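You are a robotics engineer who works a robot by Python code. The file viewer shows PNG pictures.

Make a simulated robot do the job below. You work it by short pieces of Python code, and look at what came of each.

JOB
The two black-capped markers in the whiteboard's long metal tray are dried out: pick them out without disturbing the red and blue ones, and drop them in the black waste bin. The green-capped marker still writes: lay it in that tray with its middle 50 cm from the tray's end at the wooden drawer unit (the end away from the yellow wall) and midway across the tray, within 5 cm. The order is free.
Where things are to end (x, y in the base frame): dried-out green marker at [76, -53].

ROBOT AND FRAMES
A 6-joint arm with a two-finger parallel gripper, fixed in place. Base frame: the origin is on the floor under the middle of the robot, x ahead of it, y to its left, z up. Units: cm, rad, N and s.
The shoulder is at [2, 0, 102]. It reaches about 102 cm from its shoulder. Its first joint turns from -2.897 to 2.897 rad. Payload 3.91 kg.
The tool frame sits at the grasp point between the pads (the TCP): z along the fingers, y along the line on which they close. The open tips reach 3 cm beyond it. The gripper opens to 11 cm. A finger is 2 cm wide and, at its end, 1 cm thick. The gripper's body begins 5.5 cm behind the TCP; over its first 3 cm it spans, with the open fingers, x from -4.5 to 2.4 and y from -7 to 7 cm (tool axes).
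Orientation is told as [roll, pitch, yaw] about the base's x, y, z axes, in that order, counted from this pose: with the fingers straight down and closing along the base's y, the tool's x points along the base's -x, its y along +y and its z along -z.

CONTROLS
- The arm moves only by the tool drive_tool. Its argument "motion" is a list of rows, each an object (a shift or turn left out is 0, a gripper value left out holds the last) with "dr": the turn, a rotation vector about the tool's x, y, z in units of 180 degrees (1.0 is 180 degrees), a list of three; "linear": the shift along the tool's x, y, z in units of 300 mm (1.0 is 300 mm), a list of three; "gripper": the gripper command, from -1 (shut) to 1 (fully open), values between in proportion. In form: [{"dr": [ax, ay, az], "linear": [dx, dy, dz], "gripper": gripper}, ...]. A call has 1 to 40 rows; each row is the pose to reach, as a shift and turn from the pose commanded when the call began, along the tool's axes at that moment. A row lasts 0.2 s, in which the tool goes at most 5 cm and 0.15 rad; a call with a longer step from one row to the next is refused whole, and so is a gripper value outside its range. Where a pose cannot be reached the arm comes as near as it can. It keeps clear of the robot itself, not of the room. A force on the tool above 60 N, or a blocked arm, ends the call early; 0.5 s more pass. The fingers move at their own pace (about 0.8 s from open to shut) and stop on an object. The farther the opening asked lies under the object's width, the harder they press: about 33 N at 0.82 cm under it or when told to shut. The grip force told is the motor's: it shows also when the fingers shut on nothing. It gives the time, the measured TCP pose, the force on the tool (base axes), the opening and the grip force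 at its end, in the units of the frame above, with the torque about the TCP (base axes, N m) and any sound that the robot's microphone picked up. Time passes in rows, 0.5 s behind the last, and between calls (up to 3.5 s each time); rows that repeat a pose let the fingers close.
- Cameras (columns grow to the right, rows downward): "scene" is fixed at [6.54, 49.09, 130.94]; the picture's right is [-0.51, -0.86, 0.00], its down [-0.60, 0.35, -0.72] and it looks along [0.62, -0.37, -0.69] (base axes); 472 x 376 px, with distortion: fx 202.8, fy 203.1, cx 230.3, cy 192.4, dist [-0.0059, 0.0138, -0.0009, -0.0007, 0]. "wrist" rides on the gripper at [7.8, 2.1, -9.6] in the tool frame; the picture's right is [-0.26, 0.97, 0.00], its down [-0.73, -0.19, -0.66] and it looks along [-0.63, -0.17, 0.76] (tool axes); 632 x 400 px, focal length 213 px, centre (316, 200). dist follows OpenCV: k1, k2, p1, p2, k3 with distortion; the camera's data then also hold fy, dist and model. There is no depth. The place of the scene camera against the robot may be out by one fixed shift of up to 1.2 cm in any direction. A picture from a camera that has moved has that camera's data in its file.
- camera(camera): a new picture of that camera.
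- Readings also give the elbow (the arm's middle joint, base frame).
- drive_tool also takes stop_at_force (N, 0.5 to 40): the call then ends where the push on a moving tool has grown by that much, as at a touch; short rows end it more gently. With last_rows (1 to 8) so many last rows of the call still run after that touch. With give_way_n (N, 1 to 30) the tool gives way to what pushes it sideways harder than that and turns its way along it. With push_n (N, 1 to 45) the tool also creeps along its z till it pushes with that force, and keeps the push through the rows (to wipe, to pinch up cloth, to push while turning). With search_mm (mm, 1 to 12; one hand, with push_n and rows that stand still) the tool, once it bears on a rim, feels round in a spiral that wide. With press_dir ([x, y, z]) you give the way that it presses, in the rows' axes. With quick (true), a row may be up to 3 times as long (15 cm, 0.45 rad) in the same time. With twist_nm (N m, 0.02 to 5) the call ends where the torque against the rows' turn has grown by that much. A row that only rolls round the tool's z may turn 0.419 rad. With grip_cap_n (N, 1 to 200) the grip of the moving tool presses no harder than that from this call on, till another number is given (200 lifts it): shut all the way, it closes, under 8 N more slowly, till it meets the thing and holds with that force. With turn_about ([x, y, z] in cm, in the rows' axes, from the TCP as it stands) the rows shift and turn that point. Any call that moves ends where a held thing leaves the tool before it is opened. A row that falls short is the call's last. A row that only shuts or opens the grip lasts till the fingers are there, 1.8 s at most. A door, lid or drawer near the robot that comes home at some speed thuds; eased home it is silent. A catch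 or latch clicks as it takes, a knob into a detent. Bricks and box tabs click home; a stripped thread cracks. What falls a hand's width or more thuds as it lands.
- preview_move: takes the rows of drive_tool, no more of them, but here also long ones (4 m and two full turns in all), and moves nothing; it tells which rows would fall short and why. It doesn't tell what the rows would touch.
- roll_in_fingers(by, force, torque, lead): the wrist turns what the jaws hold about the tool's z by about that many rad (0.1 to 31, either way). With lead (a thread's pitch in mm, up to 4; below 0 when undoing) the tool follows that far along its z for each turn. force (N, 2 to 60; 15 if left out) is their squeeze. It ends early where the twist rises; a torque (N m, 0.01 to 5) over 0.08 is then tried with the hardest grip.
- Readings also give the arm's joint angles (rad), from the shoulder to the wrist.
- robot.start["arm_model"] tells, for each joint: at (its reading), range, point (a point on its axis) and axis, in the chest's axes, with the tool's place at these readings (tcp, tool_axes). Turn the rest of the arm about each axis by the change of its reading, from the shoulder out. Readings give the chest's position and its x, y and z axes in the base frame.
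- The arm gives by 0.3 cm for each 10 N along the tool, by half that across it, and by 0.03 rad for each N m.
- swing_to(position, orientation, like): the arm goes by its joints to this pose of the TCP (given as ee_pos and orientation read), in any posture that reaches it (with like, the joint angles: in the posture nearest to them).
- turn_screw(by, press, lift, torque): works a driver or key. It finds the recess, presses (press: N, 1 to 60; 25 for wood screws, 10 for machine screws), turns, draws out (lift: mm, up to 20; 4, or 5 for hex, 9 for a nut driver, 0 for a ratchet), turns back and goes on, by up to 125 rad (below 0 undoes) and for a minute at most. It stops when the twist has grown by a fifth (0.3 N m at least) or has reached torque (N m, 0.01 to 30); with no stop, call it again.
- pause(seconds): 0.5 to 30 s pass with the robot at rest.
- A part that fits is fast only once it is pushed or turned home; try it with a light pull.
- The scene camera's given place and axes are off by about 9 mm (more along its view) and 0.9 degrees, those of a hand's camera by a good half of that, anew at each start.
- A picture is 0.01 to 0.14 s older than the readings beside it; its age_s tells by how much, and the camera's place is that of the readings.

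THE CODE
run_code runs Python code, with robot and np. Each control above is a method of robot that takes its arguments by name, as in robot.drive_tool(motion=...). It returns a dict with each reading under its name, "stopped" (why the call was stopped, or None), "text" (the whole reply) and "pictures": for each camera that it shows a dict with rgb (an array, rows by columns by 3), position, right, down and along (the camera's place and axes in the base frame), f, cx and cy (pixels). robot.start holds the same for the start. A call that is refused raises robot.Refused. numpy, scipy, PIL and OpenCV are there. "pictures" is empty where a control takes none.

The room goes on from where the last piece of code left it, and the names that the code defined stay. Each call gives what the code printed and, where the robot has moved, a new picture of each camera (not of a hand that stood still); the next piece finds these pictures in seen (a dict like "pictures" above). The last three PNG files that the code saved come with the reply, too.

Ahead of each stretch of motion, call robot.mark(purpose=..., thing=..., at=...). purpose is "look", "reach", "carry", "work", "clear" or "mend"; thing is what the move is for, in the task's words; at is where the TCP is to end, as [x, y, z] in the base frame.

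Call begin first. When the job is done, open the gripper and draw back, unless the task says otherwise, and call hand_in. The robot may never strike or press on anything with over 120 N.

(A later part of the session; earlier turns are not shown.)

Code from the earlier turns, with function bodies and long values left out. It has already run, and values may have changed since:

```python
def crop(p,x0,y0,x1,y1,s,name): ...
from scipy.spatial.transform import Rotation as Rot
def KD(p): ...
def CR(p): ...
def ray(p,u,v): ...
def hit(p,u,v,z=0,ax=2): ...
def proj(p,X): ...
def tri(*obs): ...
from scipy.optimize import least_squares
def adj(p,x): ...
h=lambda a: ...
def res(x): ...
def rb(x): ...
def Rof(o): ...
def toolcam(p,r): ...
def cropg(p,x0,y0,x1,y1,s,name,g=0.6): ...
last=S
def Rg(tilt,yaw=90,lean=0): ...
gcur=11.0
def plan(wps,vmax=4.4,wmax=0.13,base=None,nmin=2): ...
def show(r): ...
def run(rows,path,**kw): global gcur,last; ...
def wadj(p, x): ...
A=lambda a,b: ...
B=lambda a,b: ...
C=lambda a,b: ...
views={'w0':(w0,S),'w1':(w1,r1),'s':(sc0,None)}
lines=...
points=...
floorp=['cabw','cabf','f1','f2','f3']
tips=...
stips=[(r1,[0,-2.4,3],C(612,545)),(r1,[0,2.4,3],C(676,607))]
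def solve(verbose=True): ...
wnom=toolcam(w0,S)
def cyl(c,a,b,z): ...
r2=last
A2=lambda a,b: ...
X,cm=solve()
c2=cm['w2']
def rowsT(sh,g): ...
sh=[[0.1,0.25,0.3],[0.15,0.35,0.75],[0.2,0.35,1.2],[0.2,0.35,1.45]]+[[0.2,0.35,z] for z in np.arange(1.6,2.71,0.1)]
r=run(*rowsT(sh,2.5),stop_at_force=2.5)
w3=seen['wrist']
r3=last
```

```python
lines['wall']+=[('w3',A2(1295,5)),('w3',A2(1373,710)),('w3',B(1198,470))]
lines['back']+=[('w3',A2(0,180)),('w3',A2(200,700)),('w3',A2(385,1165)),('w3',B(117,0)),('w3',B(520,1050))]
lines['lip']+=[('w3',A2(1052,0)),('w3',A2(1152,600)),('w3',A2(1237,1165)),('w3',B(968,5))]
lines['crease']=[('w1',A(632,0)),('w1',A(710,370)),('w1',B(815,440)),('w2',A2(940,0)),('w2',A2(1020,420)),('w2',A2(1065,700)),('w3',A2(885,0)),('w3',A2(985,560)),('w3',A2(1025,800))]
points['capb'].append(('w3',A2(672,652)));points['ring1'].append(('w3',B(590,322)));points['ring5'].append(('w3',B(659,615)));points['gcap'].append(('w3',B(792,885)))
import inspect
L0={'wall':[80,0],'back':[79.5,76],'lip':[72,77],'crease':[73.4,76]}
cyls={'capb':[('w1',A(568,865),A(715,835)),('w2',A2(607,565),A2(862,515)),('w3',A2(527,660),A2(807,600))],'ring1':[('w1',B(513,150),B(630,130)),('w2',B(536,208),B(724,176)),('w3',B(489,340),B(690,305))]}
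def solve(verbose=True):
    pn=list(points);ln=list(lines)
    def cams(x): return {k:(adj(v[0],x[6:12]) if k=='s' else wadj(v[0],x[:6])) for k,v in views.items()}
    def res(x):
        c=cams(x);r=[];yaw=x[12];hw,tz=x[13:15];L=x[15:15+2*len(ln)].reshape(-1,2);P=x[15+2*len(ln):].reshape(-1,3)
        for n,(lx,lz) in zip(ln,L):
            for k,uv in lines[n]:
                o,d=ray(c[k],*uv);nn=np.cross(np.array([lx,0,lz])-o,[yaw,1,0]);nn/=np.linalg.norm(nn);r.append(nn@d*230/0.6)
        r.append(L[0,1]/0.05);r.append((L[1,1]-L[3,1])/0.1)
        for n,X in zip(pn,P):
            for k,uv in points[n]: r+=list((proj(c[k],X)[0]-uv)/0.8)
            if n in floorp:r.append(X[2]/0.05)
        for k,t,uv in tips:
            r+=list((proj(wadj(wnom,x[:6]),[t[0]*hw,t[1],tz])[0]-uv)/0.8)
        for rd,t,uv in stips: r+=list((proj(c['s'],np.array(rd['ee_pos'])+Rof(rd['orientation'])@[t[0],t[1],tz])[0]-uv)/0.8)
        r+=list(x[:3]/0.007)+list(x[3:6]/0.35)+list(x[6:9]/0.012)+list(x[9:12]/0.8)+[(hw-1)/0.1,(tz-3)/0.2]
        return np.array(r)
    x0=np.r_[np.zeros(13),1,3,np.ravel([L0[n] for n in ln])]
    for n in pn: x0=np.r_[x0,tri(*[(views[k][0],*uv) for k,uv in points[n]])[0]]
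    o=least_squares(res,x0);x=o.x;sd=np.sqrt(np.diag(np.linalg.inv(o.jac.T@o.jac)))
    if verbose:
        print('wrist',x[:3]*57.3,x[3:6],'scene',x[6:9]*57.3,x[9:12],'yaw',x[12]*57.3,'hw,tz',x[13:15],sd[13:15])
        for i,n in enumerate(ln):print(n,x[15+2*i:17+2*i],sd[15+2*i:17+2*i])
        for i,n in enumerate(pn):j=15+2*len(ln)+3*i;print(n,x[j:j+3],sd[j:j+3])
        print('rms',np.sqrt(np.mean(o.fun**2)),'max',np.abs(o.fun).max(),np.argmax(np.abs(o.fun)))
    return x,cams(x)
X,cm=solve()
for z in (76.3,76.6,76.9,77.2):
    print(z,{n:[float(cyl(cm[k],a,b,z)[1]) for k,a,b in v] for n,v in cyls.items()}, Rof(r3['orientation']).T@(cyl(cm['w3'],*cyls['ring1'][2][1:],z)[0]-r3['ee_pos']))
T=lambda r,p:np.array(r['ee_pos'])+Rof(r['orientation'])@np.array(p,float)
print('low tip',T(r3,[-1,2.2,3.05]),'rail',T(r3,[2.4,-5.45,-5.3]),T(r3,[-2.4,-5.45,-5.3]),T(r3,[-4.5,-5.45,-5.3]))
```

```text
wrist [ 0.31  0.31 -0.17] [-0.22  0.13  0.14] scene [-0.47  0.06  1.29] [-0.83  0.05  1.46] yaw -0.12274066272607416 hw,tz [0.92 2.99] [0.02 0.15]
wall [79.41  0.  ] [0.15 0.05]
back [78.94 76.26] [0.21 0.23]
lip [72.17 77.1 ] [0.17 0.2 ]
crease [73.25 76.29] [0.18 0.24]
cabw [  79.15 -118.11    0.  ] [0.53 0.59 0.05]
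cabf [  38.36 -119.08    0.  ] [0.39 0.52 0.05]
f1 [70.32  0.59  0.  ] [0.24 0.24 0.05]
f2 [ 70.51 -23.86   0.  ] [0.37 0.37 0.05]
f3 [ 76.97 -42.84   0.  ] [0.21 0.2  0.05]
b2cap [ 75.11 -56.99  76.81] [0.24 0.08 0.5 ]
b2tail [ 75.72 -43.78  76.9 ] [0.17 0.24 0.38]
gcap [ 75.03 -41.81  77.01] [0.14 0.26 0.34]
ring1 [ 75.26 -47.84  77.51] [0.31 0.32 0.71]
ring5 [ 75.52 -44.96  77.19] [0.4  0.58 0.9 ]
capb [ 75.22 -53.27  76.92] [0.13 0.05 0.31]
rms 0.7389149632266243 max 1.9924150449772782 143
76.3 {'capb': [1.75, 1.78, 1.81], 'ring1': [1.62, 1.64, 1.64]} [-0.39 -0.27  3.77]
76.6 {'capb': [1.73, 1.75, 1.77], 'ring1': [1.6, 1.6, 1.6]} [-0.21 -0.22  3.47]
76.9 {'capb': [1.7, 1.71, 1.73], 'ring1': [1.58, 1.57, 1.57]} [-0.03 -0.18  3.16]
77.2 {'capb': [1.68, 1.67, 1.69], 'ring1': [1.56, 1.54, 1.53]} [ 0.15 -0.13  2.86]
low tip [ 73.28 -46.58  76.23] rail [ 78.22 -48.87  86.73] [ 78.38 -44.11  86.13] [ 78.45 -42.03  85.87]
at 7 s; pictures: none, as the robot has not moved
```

```python
def rowsP(path):
    p0,Rb=np.array(last['ee_pos']),Rof(last['orientation'])
    return [{'dr':[float(a) for a in Rot.from_matrix(Rb.T@R).as_rotvec()/np.pi],'linear':[float(a) for a in Rb.T@(np.array(p)-p0)/30],'gripper':float(np.clip(2*g/11-1,-1,1))} for p,R,g in path],path
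Ry=lambda a:Rot.from_euler('y',a,degrees=True).as_matrix()
Rb=Rof(last['orientation']);tip=T(last,[0,0,3])
def at(tip,R,g): return (np.array(tip)-3*R[:,2],R,g)
pa=[at(tip,Ry(.7)@Rb,1.8),at(tip-[0,0,.08],Ry(1.4)@Rb,1.8),at(tip-[0,0,.18],Ry(2)@Rb,1.8),at(tip-[0,0,.27],Ry(2)@Rb,1.8),at(tip-[0,0,.27],Ry(2)@Rb,0)]
r=run(*rowsP(pa),grip_cap_n=15)
```

```text
{'stopped': None, 'time': 9.0, 'ee_pos': [74.63, -47.26, 79.54], 'orientation': [-0.251, 0.12, 1.543], 'ft_force': [-1.1, -0.7, -0.9], 'moment': [0.02, 0.0, 0.02], 'width': 1.59, 'grasp_force': 12.8, 'joint angles': [0.583, 1.51, 0.0, 0.194, 0.033, 1.162, -2.149]}
["joints allow a turn about the tool's z of: [5.061, -0.873]"]
at 9 s; pictures: scene, wrist
```

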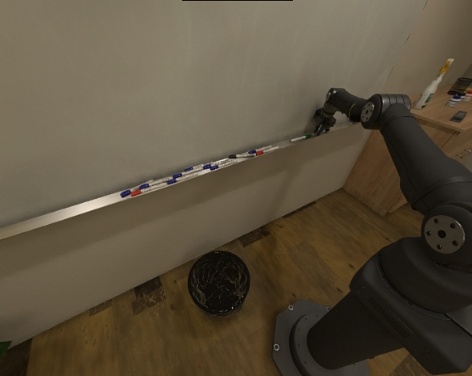

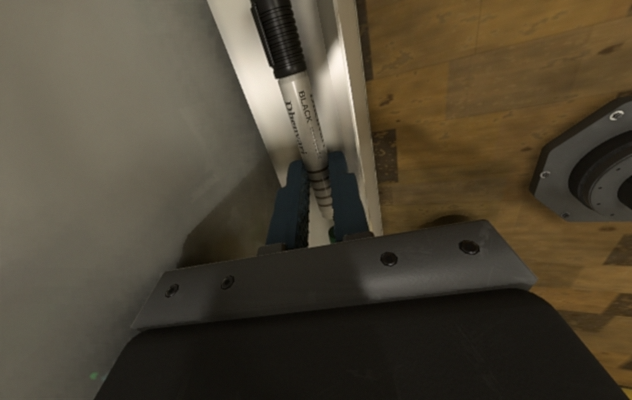

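```python
rg1=last;wg1=seen['wrist']
binp=[46.8,34.5,33.0]
robot.mark(purpose='carry',thing='black-capped marker',at=binp)
Rb=Rof(last['orientation']);p=np.array(last['ee_pos'])
r=run(*plan([(p+[-1.3,0.3,5],Rb,0)],vmax=2.2))
```

```text
{'stopped': None, 'time': 10.4, 'ee_pos': [73.38, -46.88, 84.64], 'orientation': [-0.251, 0.12, 1.543], 'ft_force': [0.3, -0.8, 0.6], 'moment': [0.02, 0.02, -0.01], 'width': 1.59, 'grasp_force': 13.2, 'joint angles': [0.59, 1.377, 0.0, 0.335, 0.037, 1.154, -2.155]}
["joints allow a turn about the tool's z of: [5.061, -0.873]"]
at 10 s; pictures: scene, wrist
```

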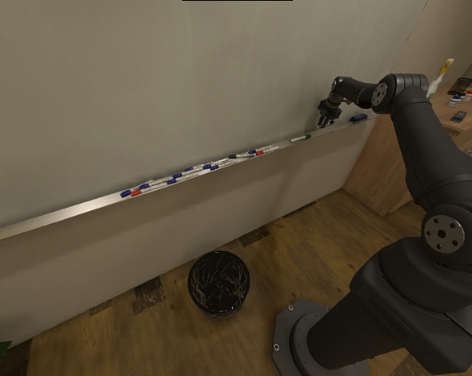

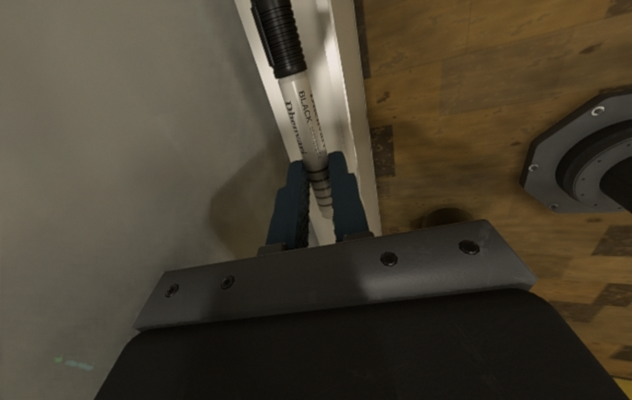

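```python
rows,path=plan([([64,-35,85],Rb,0),([52,18,60],Rb,0),(binp,Rb,0)],vmax=4.7)
print(len(rows),robot.preview_move(motion=rows)['text'])
r=run(rows,path)
```

```text
26 every row is in reach
{'stopped': None, 'time': 15.9, 'ee_pos': [46.82, 34.69, 32.87], 'orientation': [-0.249, 0.121, 1.541], 'ft_force': [0.5, 0.0, 0.3], 'moment': [0.0, 0.0, 0.01], 'width': 1.59, 'grasp_force': 12.2, 'joint angles': [-0.75, 1.927, 0.0, 0.778, -0.667, 0.424, -0.194]}
["joints allow a turn about the tool's z of: [3.142, -2.793]"]
at 16 s; pictures: scene, wrist
```

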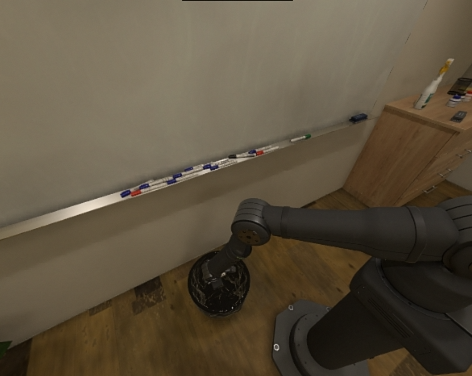

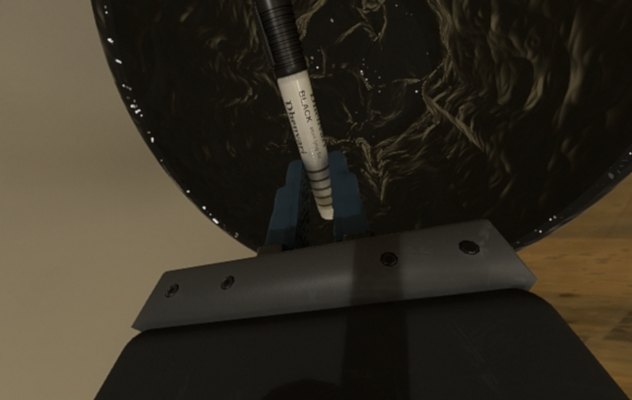

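```python
robot.mark(purpose='clear',thing='black-capped marker',at=binp)
r=run(*rowsT([[0,0,0]],3.4))
sN=robot.camera(camera='scene')['pictures']['scene']
cropg(sN,210,135,290,180,16,'a.png',0.9)
```

```text
{'stopped': None, 'time': 16.7, 'ee_pos': [46.81, 34.69, 32.86], 'orientation': [-0.249, 0.121, 1.541], 'ft_force': [0.1, 0.2, -0.4], 'moment': [0.01, -0.03, -0.01], 'width': 3.41, 'grasp_force': 0.2, 'joint angles': [-0.752, 1.927, 0.0, 0.78, -0.668, 0.424, -0.194]}
['mean force: [0.02, 0.34, -0.08]', "joints allow a turn about the tool's z of: [3.142, -2.793]", 'heard: thud, thud']
at 17 s; pictures: scene, wrist, a.png
```

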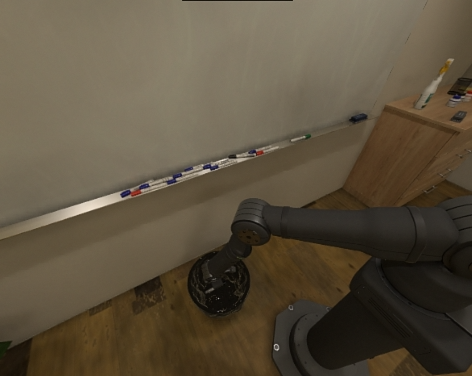

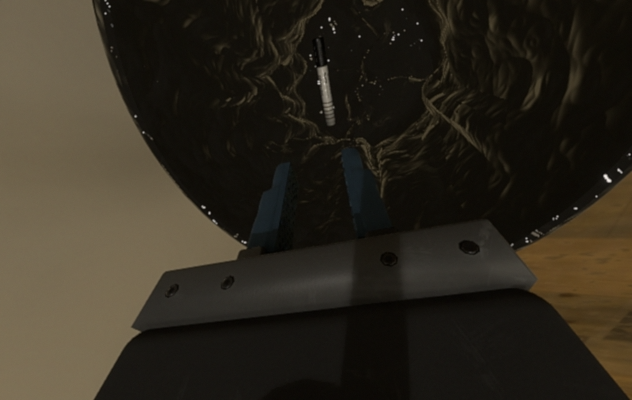

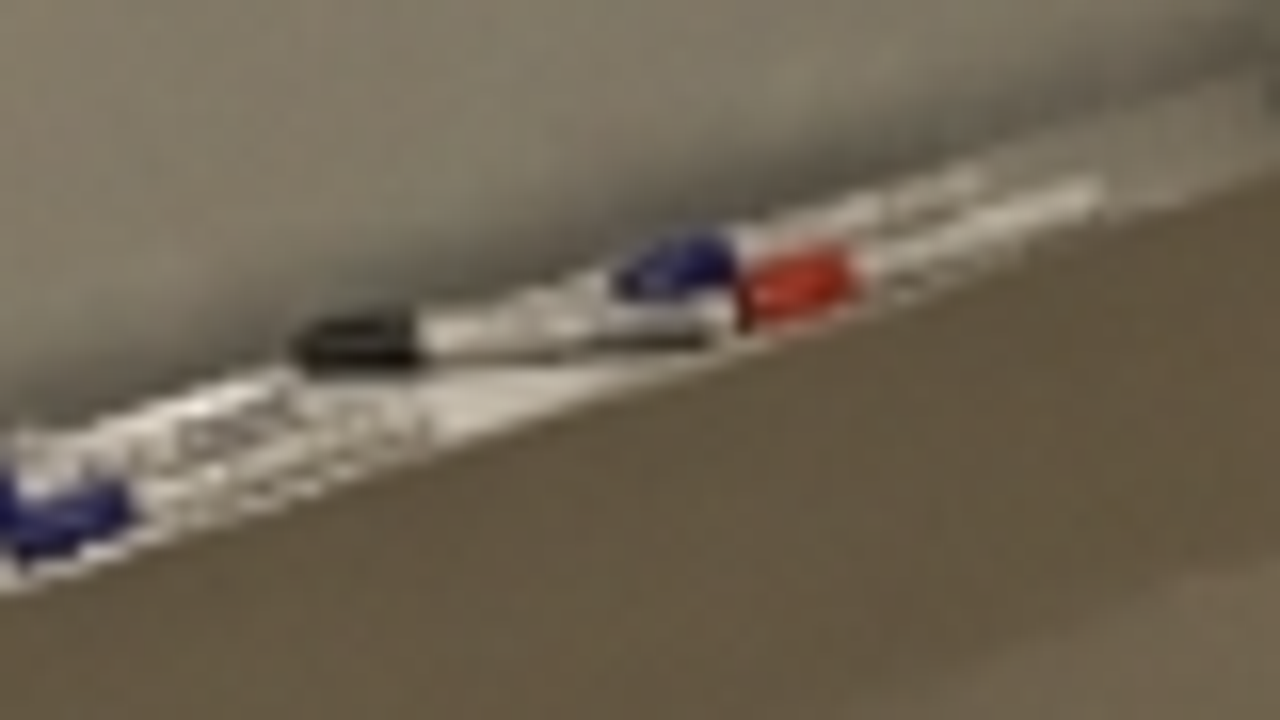

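```python
D=lambda a,b:(210+a/16,135+b/16)
for n,a in [('b cap end',(305,350)),('b cap base',(418,338)),('b tail',(725,312)),('blue cap end',(625,283)),('blue cap base',(732,257)),('blue tail',(975,185)),('red cap end',(750,300)),('red base',(852,272)),('red tail',(1100,193)),('blueA tail',(430,420)),('blueB tail',(350,395))]:
    print(n,hit(cm['s'],*D(*a),76.95))
```

```text
b cap end [78.21  8.93 76.95]
b cap base [77.14  5.59 76.95]
b tail [73.86 -3.45 76.95]
blue cap end [76.69 -1.62 76.95]
blue cap base [76.34 -5.4  76.95]
blue tail [ 76.14 -14.8   76.95]
red cap end [74.04 -4.5  76.95]
red base [73.83 -8.22 76.95]
red tail [ 73.81 -18.07  76.95]
blueA tail [73.26  7.45 76.95]
blueB tail [75.5   8.89 76.95]
at 17 s; pictures: none, as the robot has not moved
```

```python
Rz=lambda a:Rot.from_euler('z',a,degrees=True).as_matrix()
def Rq(psi,th,lean): return Rz(-psi)@Rg(th,90,lean)
def clear(R,w=1.6):
    f=lambda P:np.array([R@(np.array(p)-[0,0,3]) for p in P])
    rail=f([[x,-5.45,-5.3] for x in(2.4,-2.4)])[:,0].max();box=f([[-4.5,-5.45,-5.5]])[0,0]
    low=f([[x,w/2+1,3] for x in(1,-1)])
    return np.array([rail,box,low[:,2].min(),low[:,0].min()])
print('prev',clear(Rof(rg1['orientation'])),T(rg1,[0,0,3]),'touch',clear(Rof(r3['orientation']),2.47),T(r3,[0,0,3]))
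for a in [(19,15,0),(19,15,-10),(19,15,-20),(14,15,-8),(10,15,-5),(10,15,0)]: print(a,clear(Rq(*a)))
Rk=Rq(15,16,-8);M=np.array([75.4,1.2,76.95]);tgt=M-Rk[:,2]*(3+4.5)
rows,path=plan([([53,24,60],Rq(6,15,1),3.4),([66,5,85],Rk,3.0),(tgt,Rk,2.7)],vmax=4.7)
print(len(rows),tgt,robot.preview_move(motion=rows)['text'])
print(np.array([p[0] for p in path[-8:]]))
robot.mark(purpose='reach',thing='second black-capped marker',at=[float(a) for a in M-Rk[:,2]*2.8])
r=run(rows,path)
```

```text
prev [ 3.31  3.32 -0.56 -1.77] [ 75.37 -47.63  76.65] touch [ 3.03  3.05 -0.74 -2.18] [ 75.35 -47.56  77.01]
(19, 15, 0) [ 3.73  4.36 -0.47 -1.97]
(19, 15, -10) [ 3.18  3.7  -0.63 -1.92]
(19, 15, -20) [ 2.68  3.08 -0.8  -1.87]
(14, 15, -8) [ 3.26  3.63 -0.6  -1.89]
(10, 15, -5) [ 3.31  3.58 -0.55 -1.86]
(10, 15, 0) [ 3.49  3.8  -0.47 -1.89]
19 [73.15  0.72 84.09] every row is in reach
[[58.18 14.95 75.89]
 [59.72 12.52 79.3 ]
 [61.62  9.86 82.34]
 [64.1   6.9  84.53]
 [67.36  3.94 84.97]
 [70.57  2.08 84.65]
 [72.51  1.06 84.26]
 [73.15  0.72 84.09]]
{'stopped': None, 'time': 21.9, 'ee_pos': [73.3, 0.49, 84.24], 'orientation': [-0.278, -0.134, 1.342], 'ft_force': [0.6, -0.9, -0.8], 'moment': [0.03, -0.01, 0.02], 'width': 2.68, 'grasp_force': 0.0, 'joint angles': [0.01, 0.979, 0.0, 1.162, 0.099, 0.703, -1.4]}
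["joints allow a turn about the tool's z of: [4.363, -1.571]"]
at 22 s; pictures: scene, wrist
```

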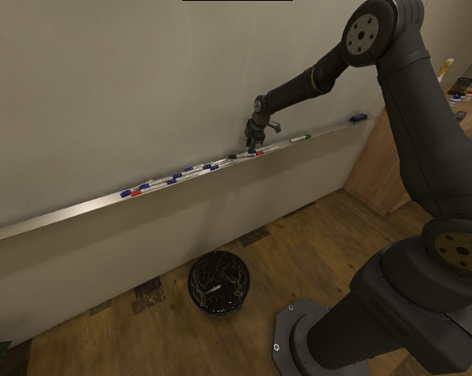

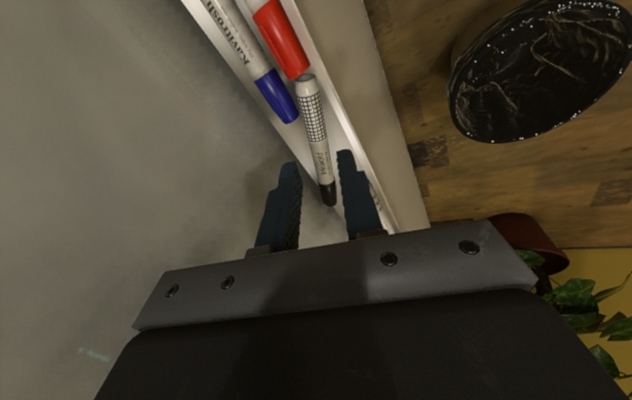

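```python
w4=seen['wrist'];r4=last;views['w4']=(w4,r4)
cropg(w4,230,40,410,240,7,'a.png',0.8);cropg(w4,160,0,400,130,6,'b.png',0.9)
```

```text
at 22 s; pictures: a.png, b.png
```

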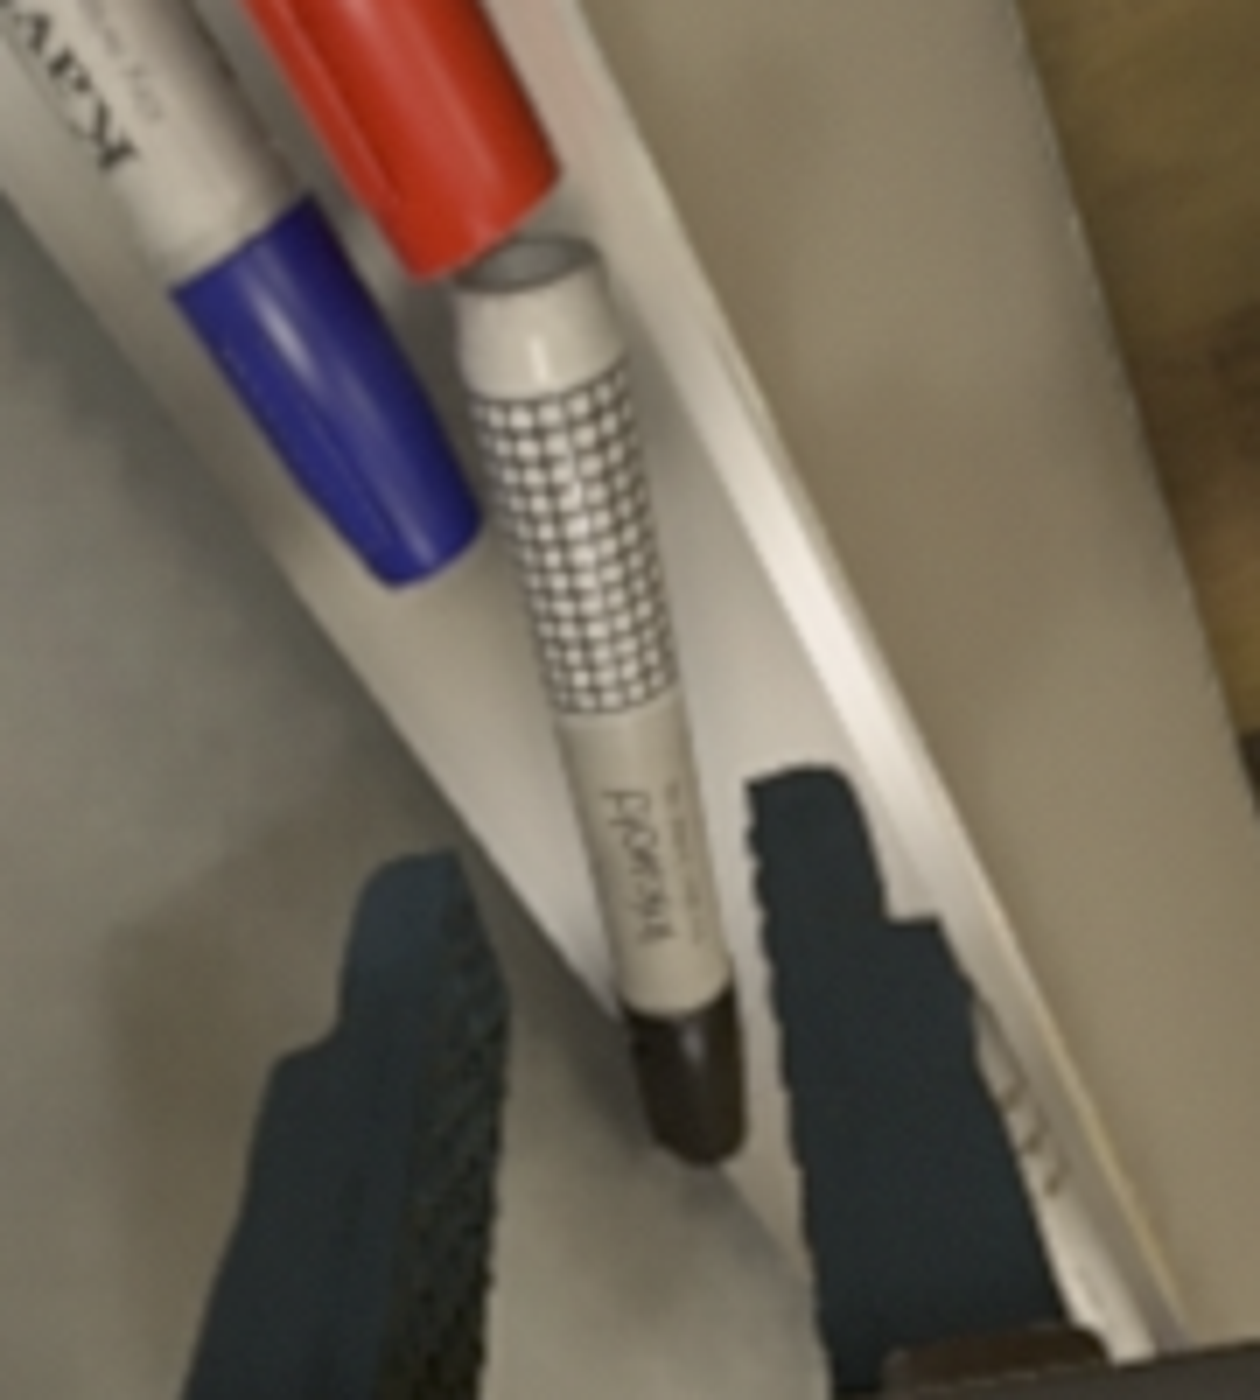

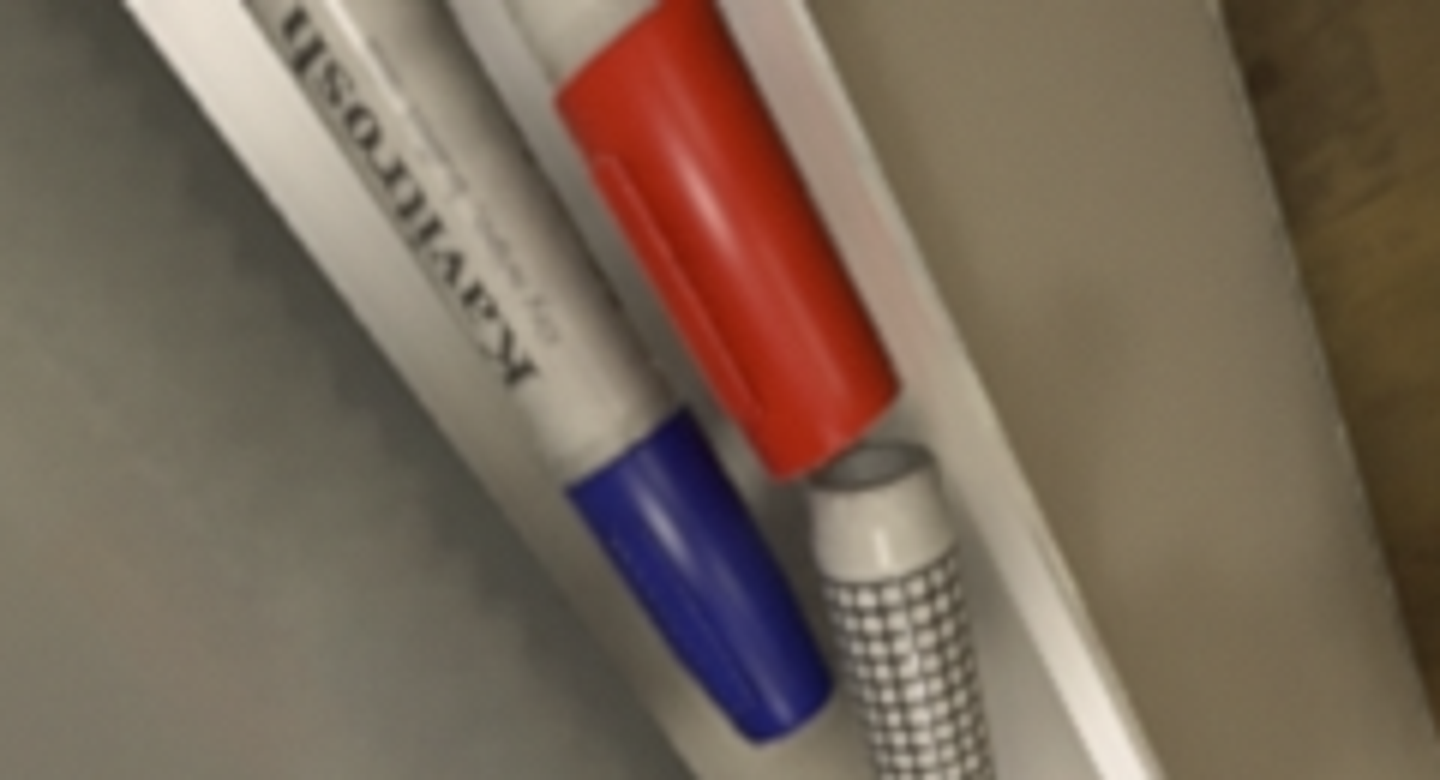

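```python
E=lambda a,b:(230+a/7,40+b/7);F=lambda a,b:(160+a/6,b/6)
c4=wadj(w4,X[:6])
print('back',[hit(c4,*a,76.2) for a in(F(125,0),F(400,365),E(350,665),E(610,1015))])
print('lip',[hit(c4,*a,77.1) for a in(F(805,0),E(760,400),E(1190,1335))])
print('crease',[hit(c4,*a,76.2) for a in(E(690,440),E(850,760))])
for n,a,b in [('tail',E(464,385),E(627,352)),('grid end',E(552,708),E(681,688)),('cap base',E(620,1000),E(732,982)),('cap end',E(652,1135),E(745,1125)),('blue end',E(385,585),E(482,525)),('blue base',E(170,292),E(310,195)),('red end',E(415,278),E(562,175))]: print(n,cyl(c4,a,b,77.0))
print('blueA tail',hit(c4,*E(985,1010),77.3))
lines['wall']+=[('w4',F(1218,0)),('w4',F(1438,740))]
lines['back']+=[('w4',a) for a in(F(125,0),F(400,365),E(350,665),E(610,1015))]
lines['lip']+=[('w4',a) for a in(F(805,0),E(760,400),E(1190,1335))]
lines['crease']+=[('w4',a) for a in(E(690,440),E(850,760))]
points['bb']=[('w4',E(240,243)),('s',D(732,257))];points['re']=[('w4',E(488,226)),('s',D(750,300))];points['kb']=[('w4',E(676,991)),('s',D(418,338))]
X,cm=solve();c4=cm['w4']
for n,a,b in [('tail',E(464,385),E(627,352)),('grid end',E(552,708),E(681,688)),('cap base',E(620,1000),E(732,982)),('cap end',E(652,1135),E(745,1125)),('blue end',E(385,585),E(482,525))]: print(n,cyl(c4,a,b,77.0))
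```

```text
back [array([ 79.07, -10.7 ,  76.2 ]), array([78.99, -6.94, 76.2 ]), array([79.08, -0.27, 76.2 ]), array([79.04,  6.71, 76.2 ])]
lip [array([72.24, -7.2 , 77.1 ]), array([72.27, -1.57, 77.1 ]), array([72.32, 15.93, 77.1 ])]
crease [array([73.48, -1.15, 76.2 ]), array([73.5 ,  3.38, 76.2 ])]
tail (array([74.18, -2.71, 77.  ]), np.float64(1.58))
grid end (array([75.47,  1.03, 77.  ]), np.float64(1.45))
cap base (array([77.17,  5.83, 77.  ]), np.float64(1.5))
cap end (array([78.36,  8.87, 77.  ]), np.float64(1.33))
blue end (array([76.54, -1.45, 77.  ]), np.float64(1.3))
blue base (array([76.44, -5.05, 77.  ]), np.float64(1.69))
red end (array([74.  , -4.08, 77.  ]), np.float64(1.66))
blueA tail [72.93  7.14 77.3 ]
wrist [ 0.32  0.31 -0.12] [-0.22  0.13  0.15] scene [-0.45  0.05  1.21] [-0.74  0.22  1.52] yaw 0.0012482878711642844 hw,tz [0.92 2.99] [0.02 0.15]
wall [79.46  0.  ] [0.12 0.05]
back [79.02 76.28] [0.14 0.22]
lip [72.29 77.04] [0.07 0.19]
crease [73.35 76.37] [0.09 0.23]
cabw [  79.05 -118.02    0.  ] [0.48 0.59 0.05]
cabf [  38.28 -118.95    0.  ] [0.33 0.5  0.05]
f1 [70.32  0.63  0.  ] [0.22 0.23 0.05]
f2 [ 70.53 -23.8    0.  ] [0.37 0.36 0.05]
f3 [ 76.92 -42.82   0.  ] [0.21 0.19 0.05]
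b2cap [ 75.1  -56.98  76.8 ] [0.23 0.08 0.5 ]
b2tail [ 75.73 -43.77  76.89] [0.17 0.24 0.38]
gcap [ 75.04 -41.79  77.  ] [0.14 0.26 0.34]
ring1 [ 75.27 -47.83  77.5 ] [0.31 0.32 0.71]
ring5 [ 75.52 -44.95  77.18] [0.4  0.58 0.9 ]
capb [ 75.22 -53.27  76.9 ] [0.13 0.05 0.31]
bb [76.26 -5.08 77.25] [0.37 0.09 0.57]
re [73.85 -4.14 77.29] [0.26 0.11 0.54]
kb [77.1   5.74 77.1 ] [0.26 0.31 0.38]
rms 0.7304188098820814 max 2.0126421963847814 24
tail (array([74.18, -2.7 , 77.  ]), np.float64(1.58))
grid end (array([75.46,  1.03, 77.  ]), np.float64(1.45))
cap base (array([77.17,  5.83, 77.  ]), np.float64(1.5))
cap end (array([78.36,  8.87, 77.  ]), np.float64(1.32))
blue end (array([76.53, -1.44, 77.  ]), np.float64(1.3))
at 22 s; pictures: none, as the robot has not moved
```

```python
Rk=Rq(18.5,14.5,-11);M=np.array([75.52,1.3,76.87]);print(clear(Rk,1.5),clear(Rk,2.68))
tgt=M-Rk[:,2]*(3+0.5)
r=run(*plan([(M-Rk[:,2]*(3+2),Rk,2.7),(tgt,Rk,2.7)],vmax=0.6),stop_at_force=3)
print(T(r,[0,0,3]))
w5=robot.camera(camera='wrist')['pictures']['wrist'];r5=r
cropg(w5,230,60,410,260,7,'a.png',0.8)
```

```text
[ 3.21  3.71 -0.62 -1.87] [ 3.21  3.71 -0.77 -2.41]
{'stopped': None, 'time': 24.4, 'ee_pos': [74.44, 0.92, 80.3], 'orientation': [-0.263, -0.182, 1.299], 'ft_force': [0.2, 0.6, 0.3], 'moment': [-0.01, -0.01, -0.02], 'width': 2.68, 'grasp_force': 0.0, 'joint angles': [0.016, 1.066, 0.0, 1.11, 0.166, 0.672, -1.407]}
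["joints allow a turn about the tool's z of: [4.363, -1.571]"]
[75.33  1.22 77.45]
at 24 s; pictures: scene, wrist, a.png
```

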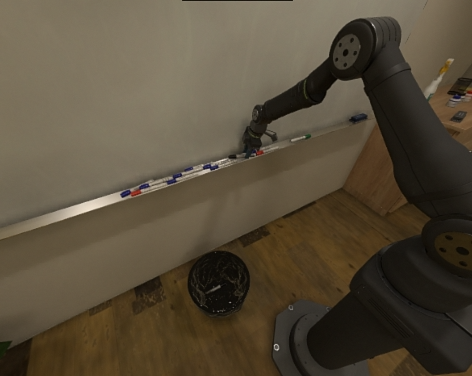

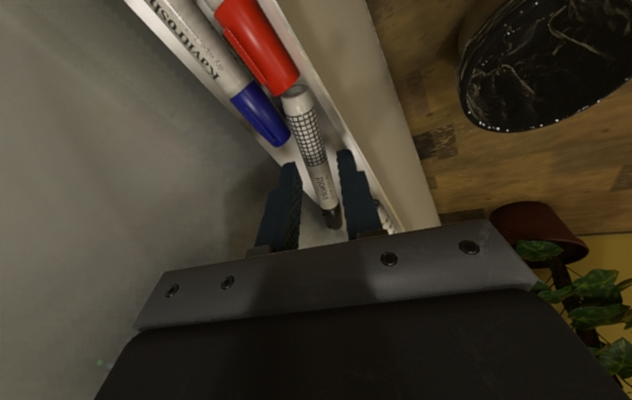

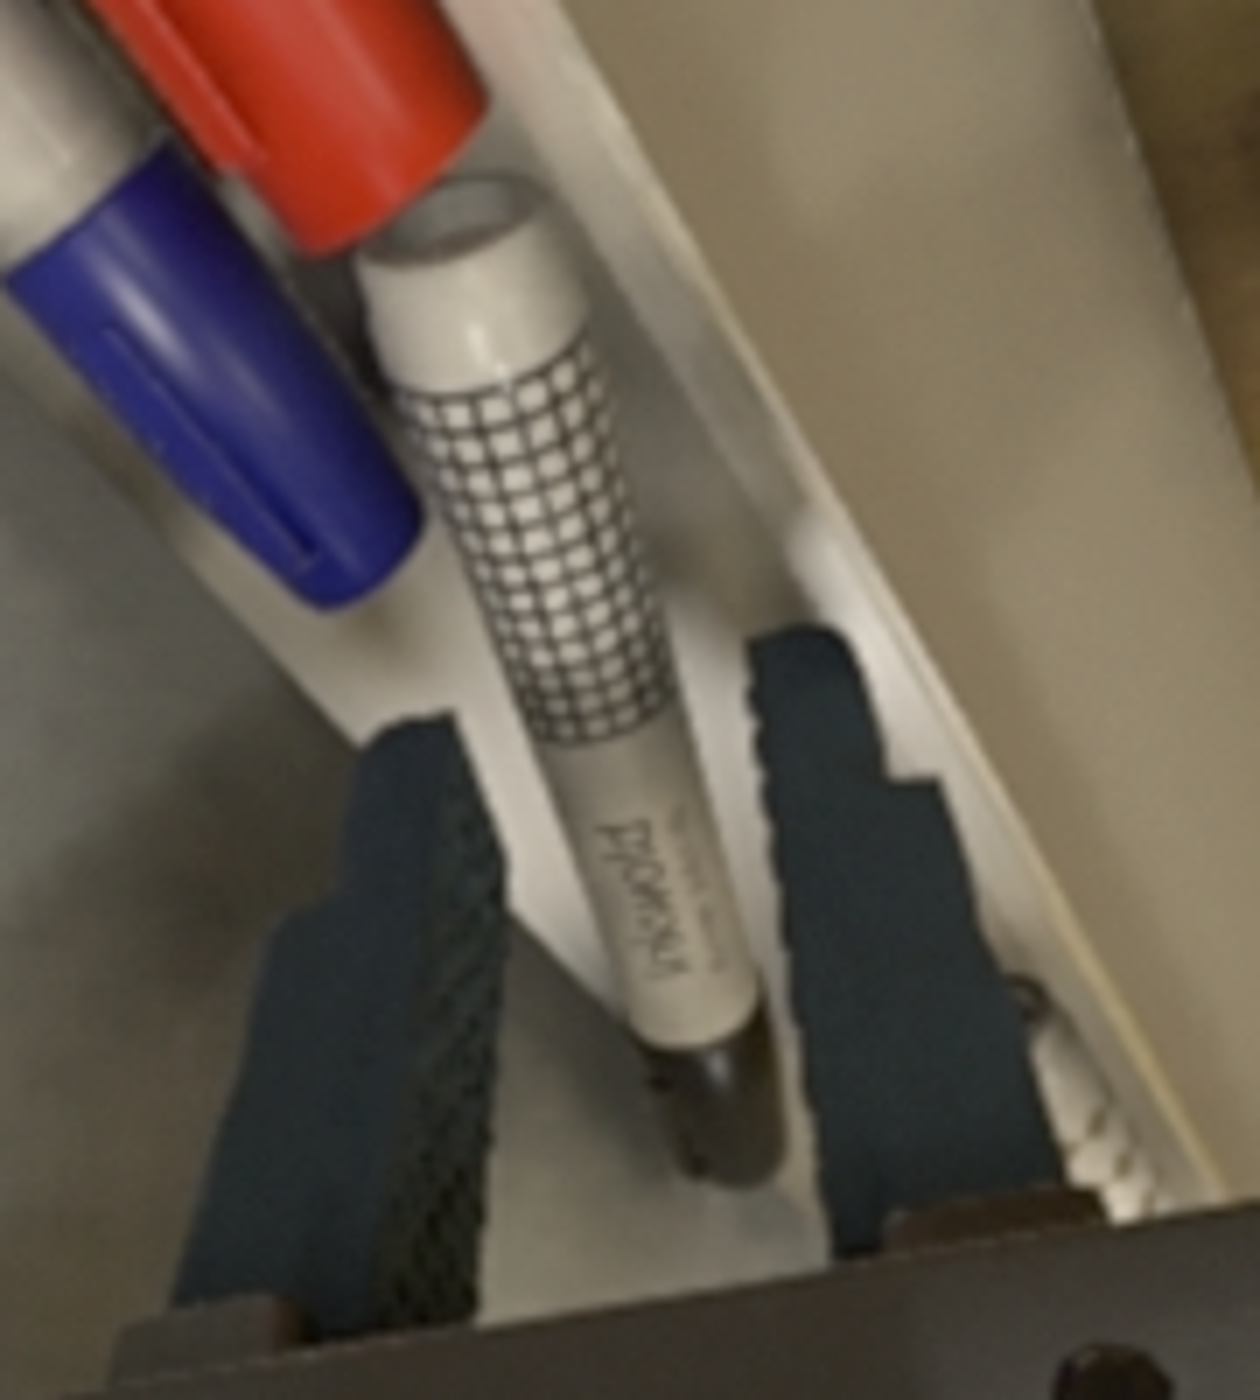

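```python
G=lambda a,b:(230+a/7,60+b/7);c5=wadj(w5,X[:6])
for n,a,b in [('tail',G(388,380),G(592,325)),('grid end',G(532,735),G(684,700)),('cap base',G(632,1030),G(760,995))]:
    P,d=cyl(c5,a,b,76.88);print(n,P,d,Rof(r5['orientation']).T@(P-r5['ee_pos']))
print(tri((c4,*E(545.5,368.5)),(c5,*G(490,352.5))),tri((c4,*E(240,243)),(c5,*G(87,210))))
Rb=Rof(last['orientation']);tip=T(last,[0,0,3])
pa=[at(tip+[dx,0,-dz],Rb,1.8) for dx,dz in[(0.03,.12),(0.06,.25),(0.09,.38),(0.12,.5),(0.13,.6),(0.13,.69),(0.13,.77),(0.13,.84)]]
r=run(*rowsP(pa),stop_at_force=3);print(T(r,[0,0,3]))
```

```text
tail [74.39 -2.66 76.88] 1.57 [ 4.02 -0.17  2.88]
grid end [75.68  1.13 76.88] 1.42 [ 0.09 -0.2   3.64]
cap base [77.43  5.95 76.88] 1.52 [-4.94 -0.33  4.63]
(array([73.89, -2.93, 77.67]), [0.05, 0.05]) (array([76.03, -5.17, 77.62]), [0.04, 0.04])
{'stopped': "stopped in row 8: the force on the tool changed by as much as was asked; the commanded pose now lies on the row's line, as far along as the tool got", 'time': 26.5, 'ee_pos': [74.72, 1.1, 79.49], 'orientation': [-0.261, -0.182, 1.299], 'ft_force': [0.1, 0.6, -0.1], 'moment': [0.01, 0.03, 0.01], 'width': 1.81, 'grasp_force': 0.1, 'joint angles': [0.014, 1.08, 0.0, 1.103, 0.168, 0.665, -1.407]}
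["joints allow a turn about the tool's z of: [4.363, -1.571]", "stopped in row 8: the force on the tool changed by as much as was asked; the commanded pose now lies on the row's line, as far along as the tool got"]
[75.61  1.4  76.64]
at 26 s; pictures: scene, wrist
```

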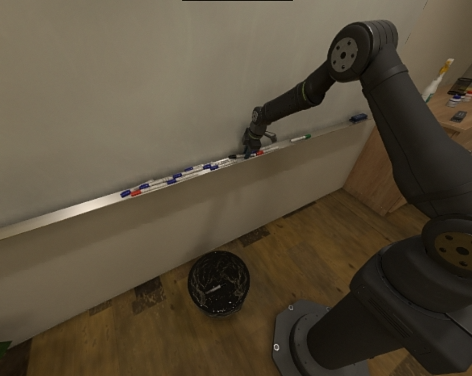

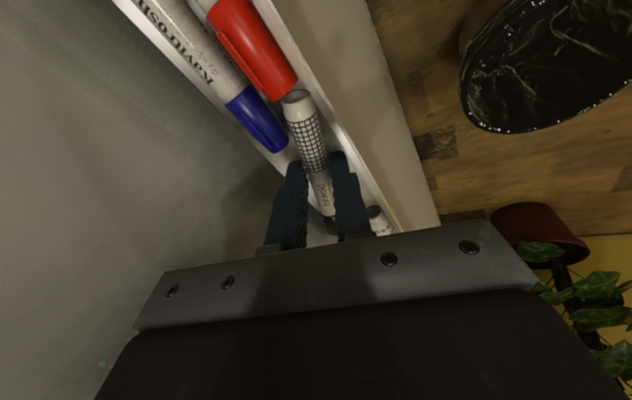

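```python
r=run(*rowsT([[0,0,0.02]],0),grip_cap_n=15);rg2=r
if 1.2<r['width']<1.8:
    binp=[46.8,31.0,33.0]
    robot.mark(purpose='carry',thing='second black-capped marker',at=binp)
    Rb=Rof(last['orientation']);p=np.array(last['ee_pos'])
    r=run(*plan([(p+[-0.15,0.1,2.2],Rb,0),(p+[-1.2,0.3,5],Rb,0)],vmax=1.6))
```

```text
{'stopped': None, 'time': 27.2, 'ee_pos': [74.67, 1.09, 79.55], 'orientation': [-0.263, -0.182, 1.299], 'ft_force': [-0.6, -0.6, -0.1], 'moment': [-0.02, 0.02, 0.02], 'width': 1.61, 'grasp_force': 12.7, 'joint angles': [0.014, 1.079, 0.0, 1.108, 0.168, 0.663, -1.407]}
["joints allow a turn about the tool's z of: [4.363, -1.571]"]
{'stopped': None, 'time': 28.7, 'ee_pos': [73.37, 1.49, 84.42], 'orientation': [-0.263, -0.182, 1.299], 'ft_force': [0.4, -0.6, -0.5], 'moment': [-0.05, -0.02, 0.01], 'width': 1.68, 'grasp_force': 0.1, 'joint angles': [0.009, 0.981, 0.0, 1.155, 0.155, 0.712, -1.388]}
["joints allow a turn about the tool's z of: [4.363, -1.571]"]
at 29 s; pictures: scene, wrist
```

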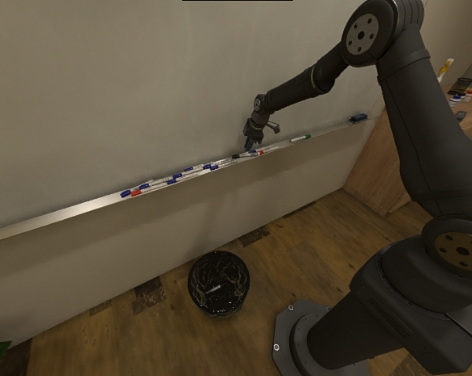

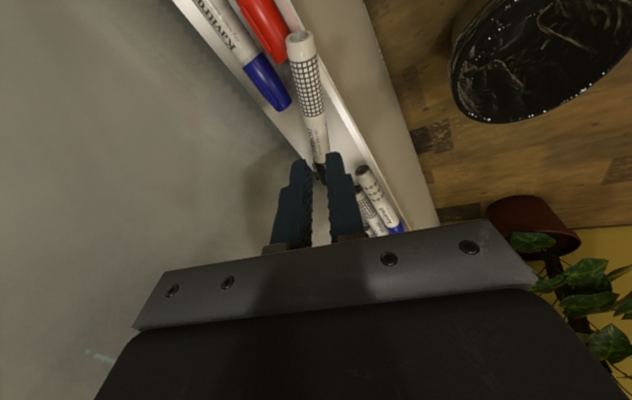

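```python
w6a=seen['wrist'];s6a=seen['scene']
q=robot.camera(camera='wrist');print(q['text']);w6=q['pictures']['wrist'];r6=last
s6=robot.camera(camera='scene')['pictures']['scene']
print(last['text']);print(gcur,[x['gripper'] for x in plan([(p+[-0.15,0.1,2.2],Rb,0),(p+[-1.2,0.3,5],Rb,0)],vmax=1.6)[0]])
cropg(w6a,200,0,420,250,5,'a.png',0.8);cropg(w6,200,0,420,250,5,'b.png',0.8);cropg(s6,210,135,290,180,16,'c.png',0.9)
```

```text
taken
time: 28.7
ee_pos: [73.37, 1.49, 84.42]
orientation: [-0.263, -0.182, 1.299]
ft_force: [0.4, -0.6, -0.5]
moment: [-0.05, -0.02, 0.01]
width: 1.68
grasp_force: 0.1
joint angles: [0.009, 0.981, 0.0, 1.155, 0.155, 0.712, -1.388]
elbow: [35.04, -0.04, 127.82]
joints allow a turn about the tool's z of: [4.363, -1.571]
chest position: [-0.03, 0.04, 102.01]
chest axes: [[1.0, 0.0, 0.0], [0.0, 1.0, 0.0], [0.0, 0.0, 1.0]]
0.0 [-1.0, -1.0, -1.0, -1.0, -1.0, -1.0, -1.0]
at 29 s; pictures: a.png, b.png, c.png
```

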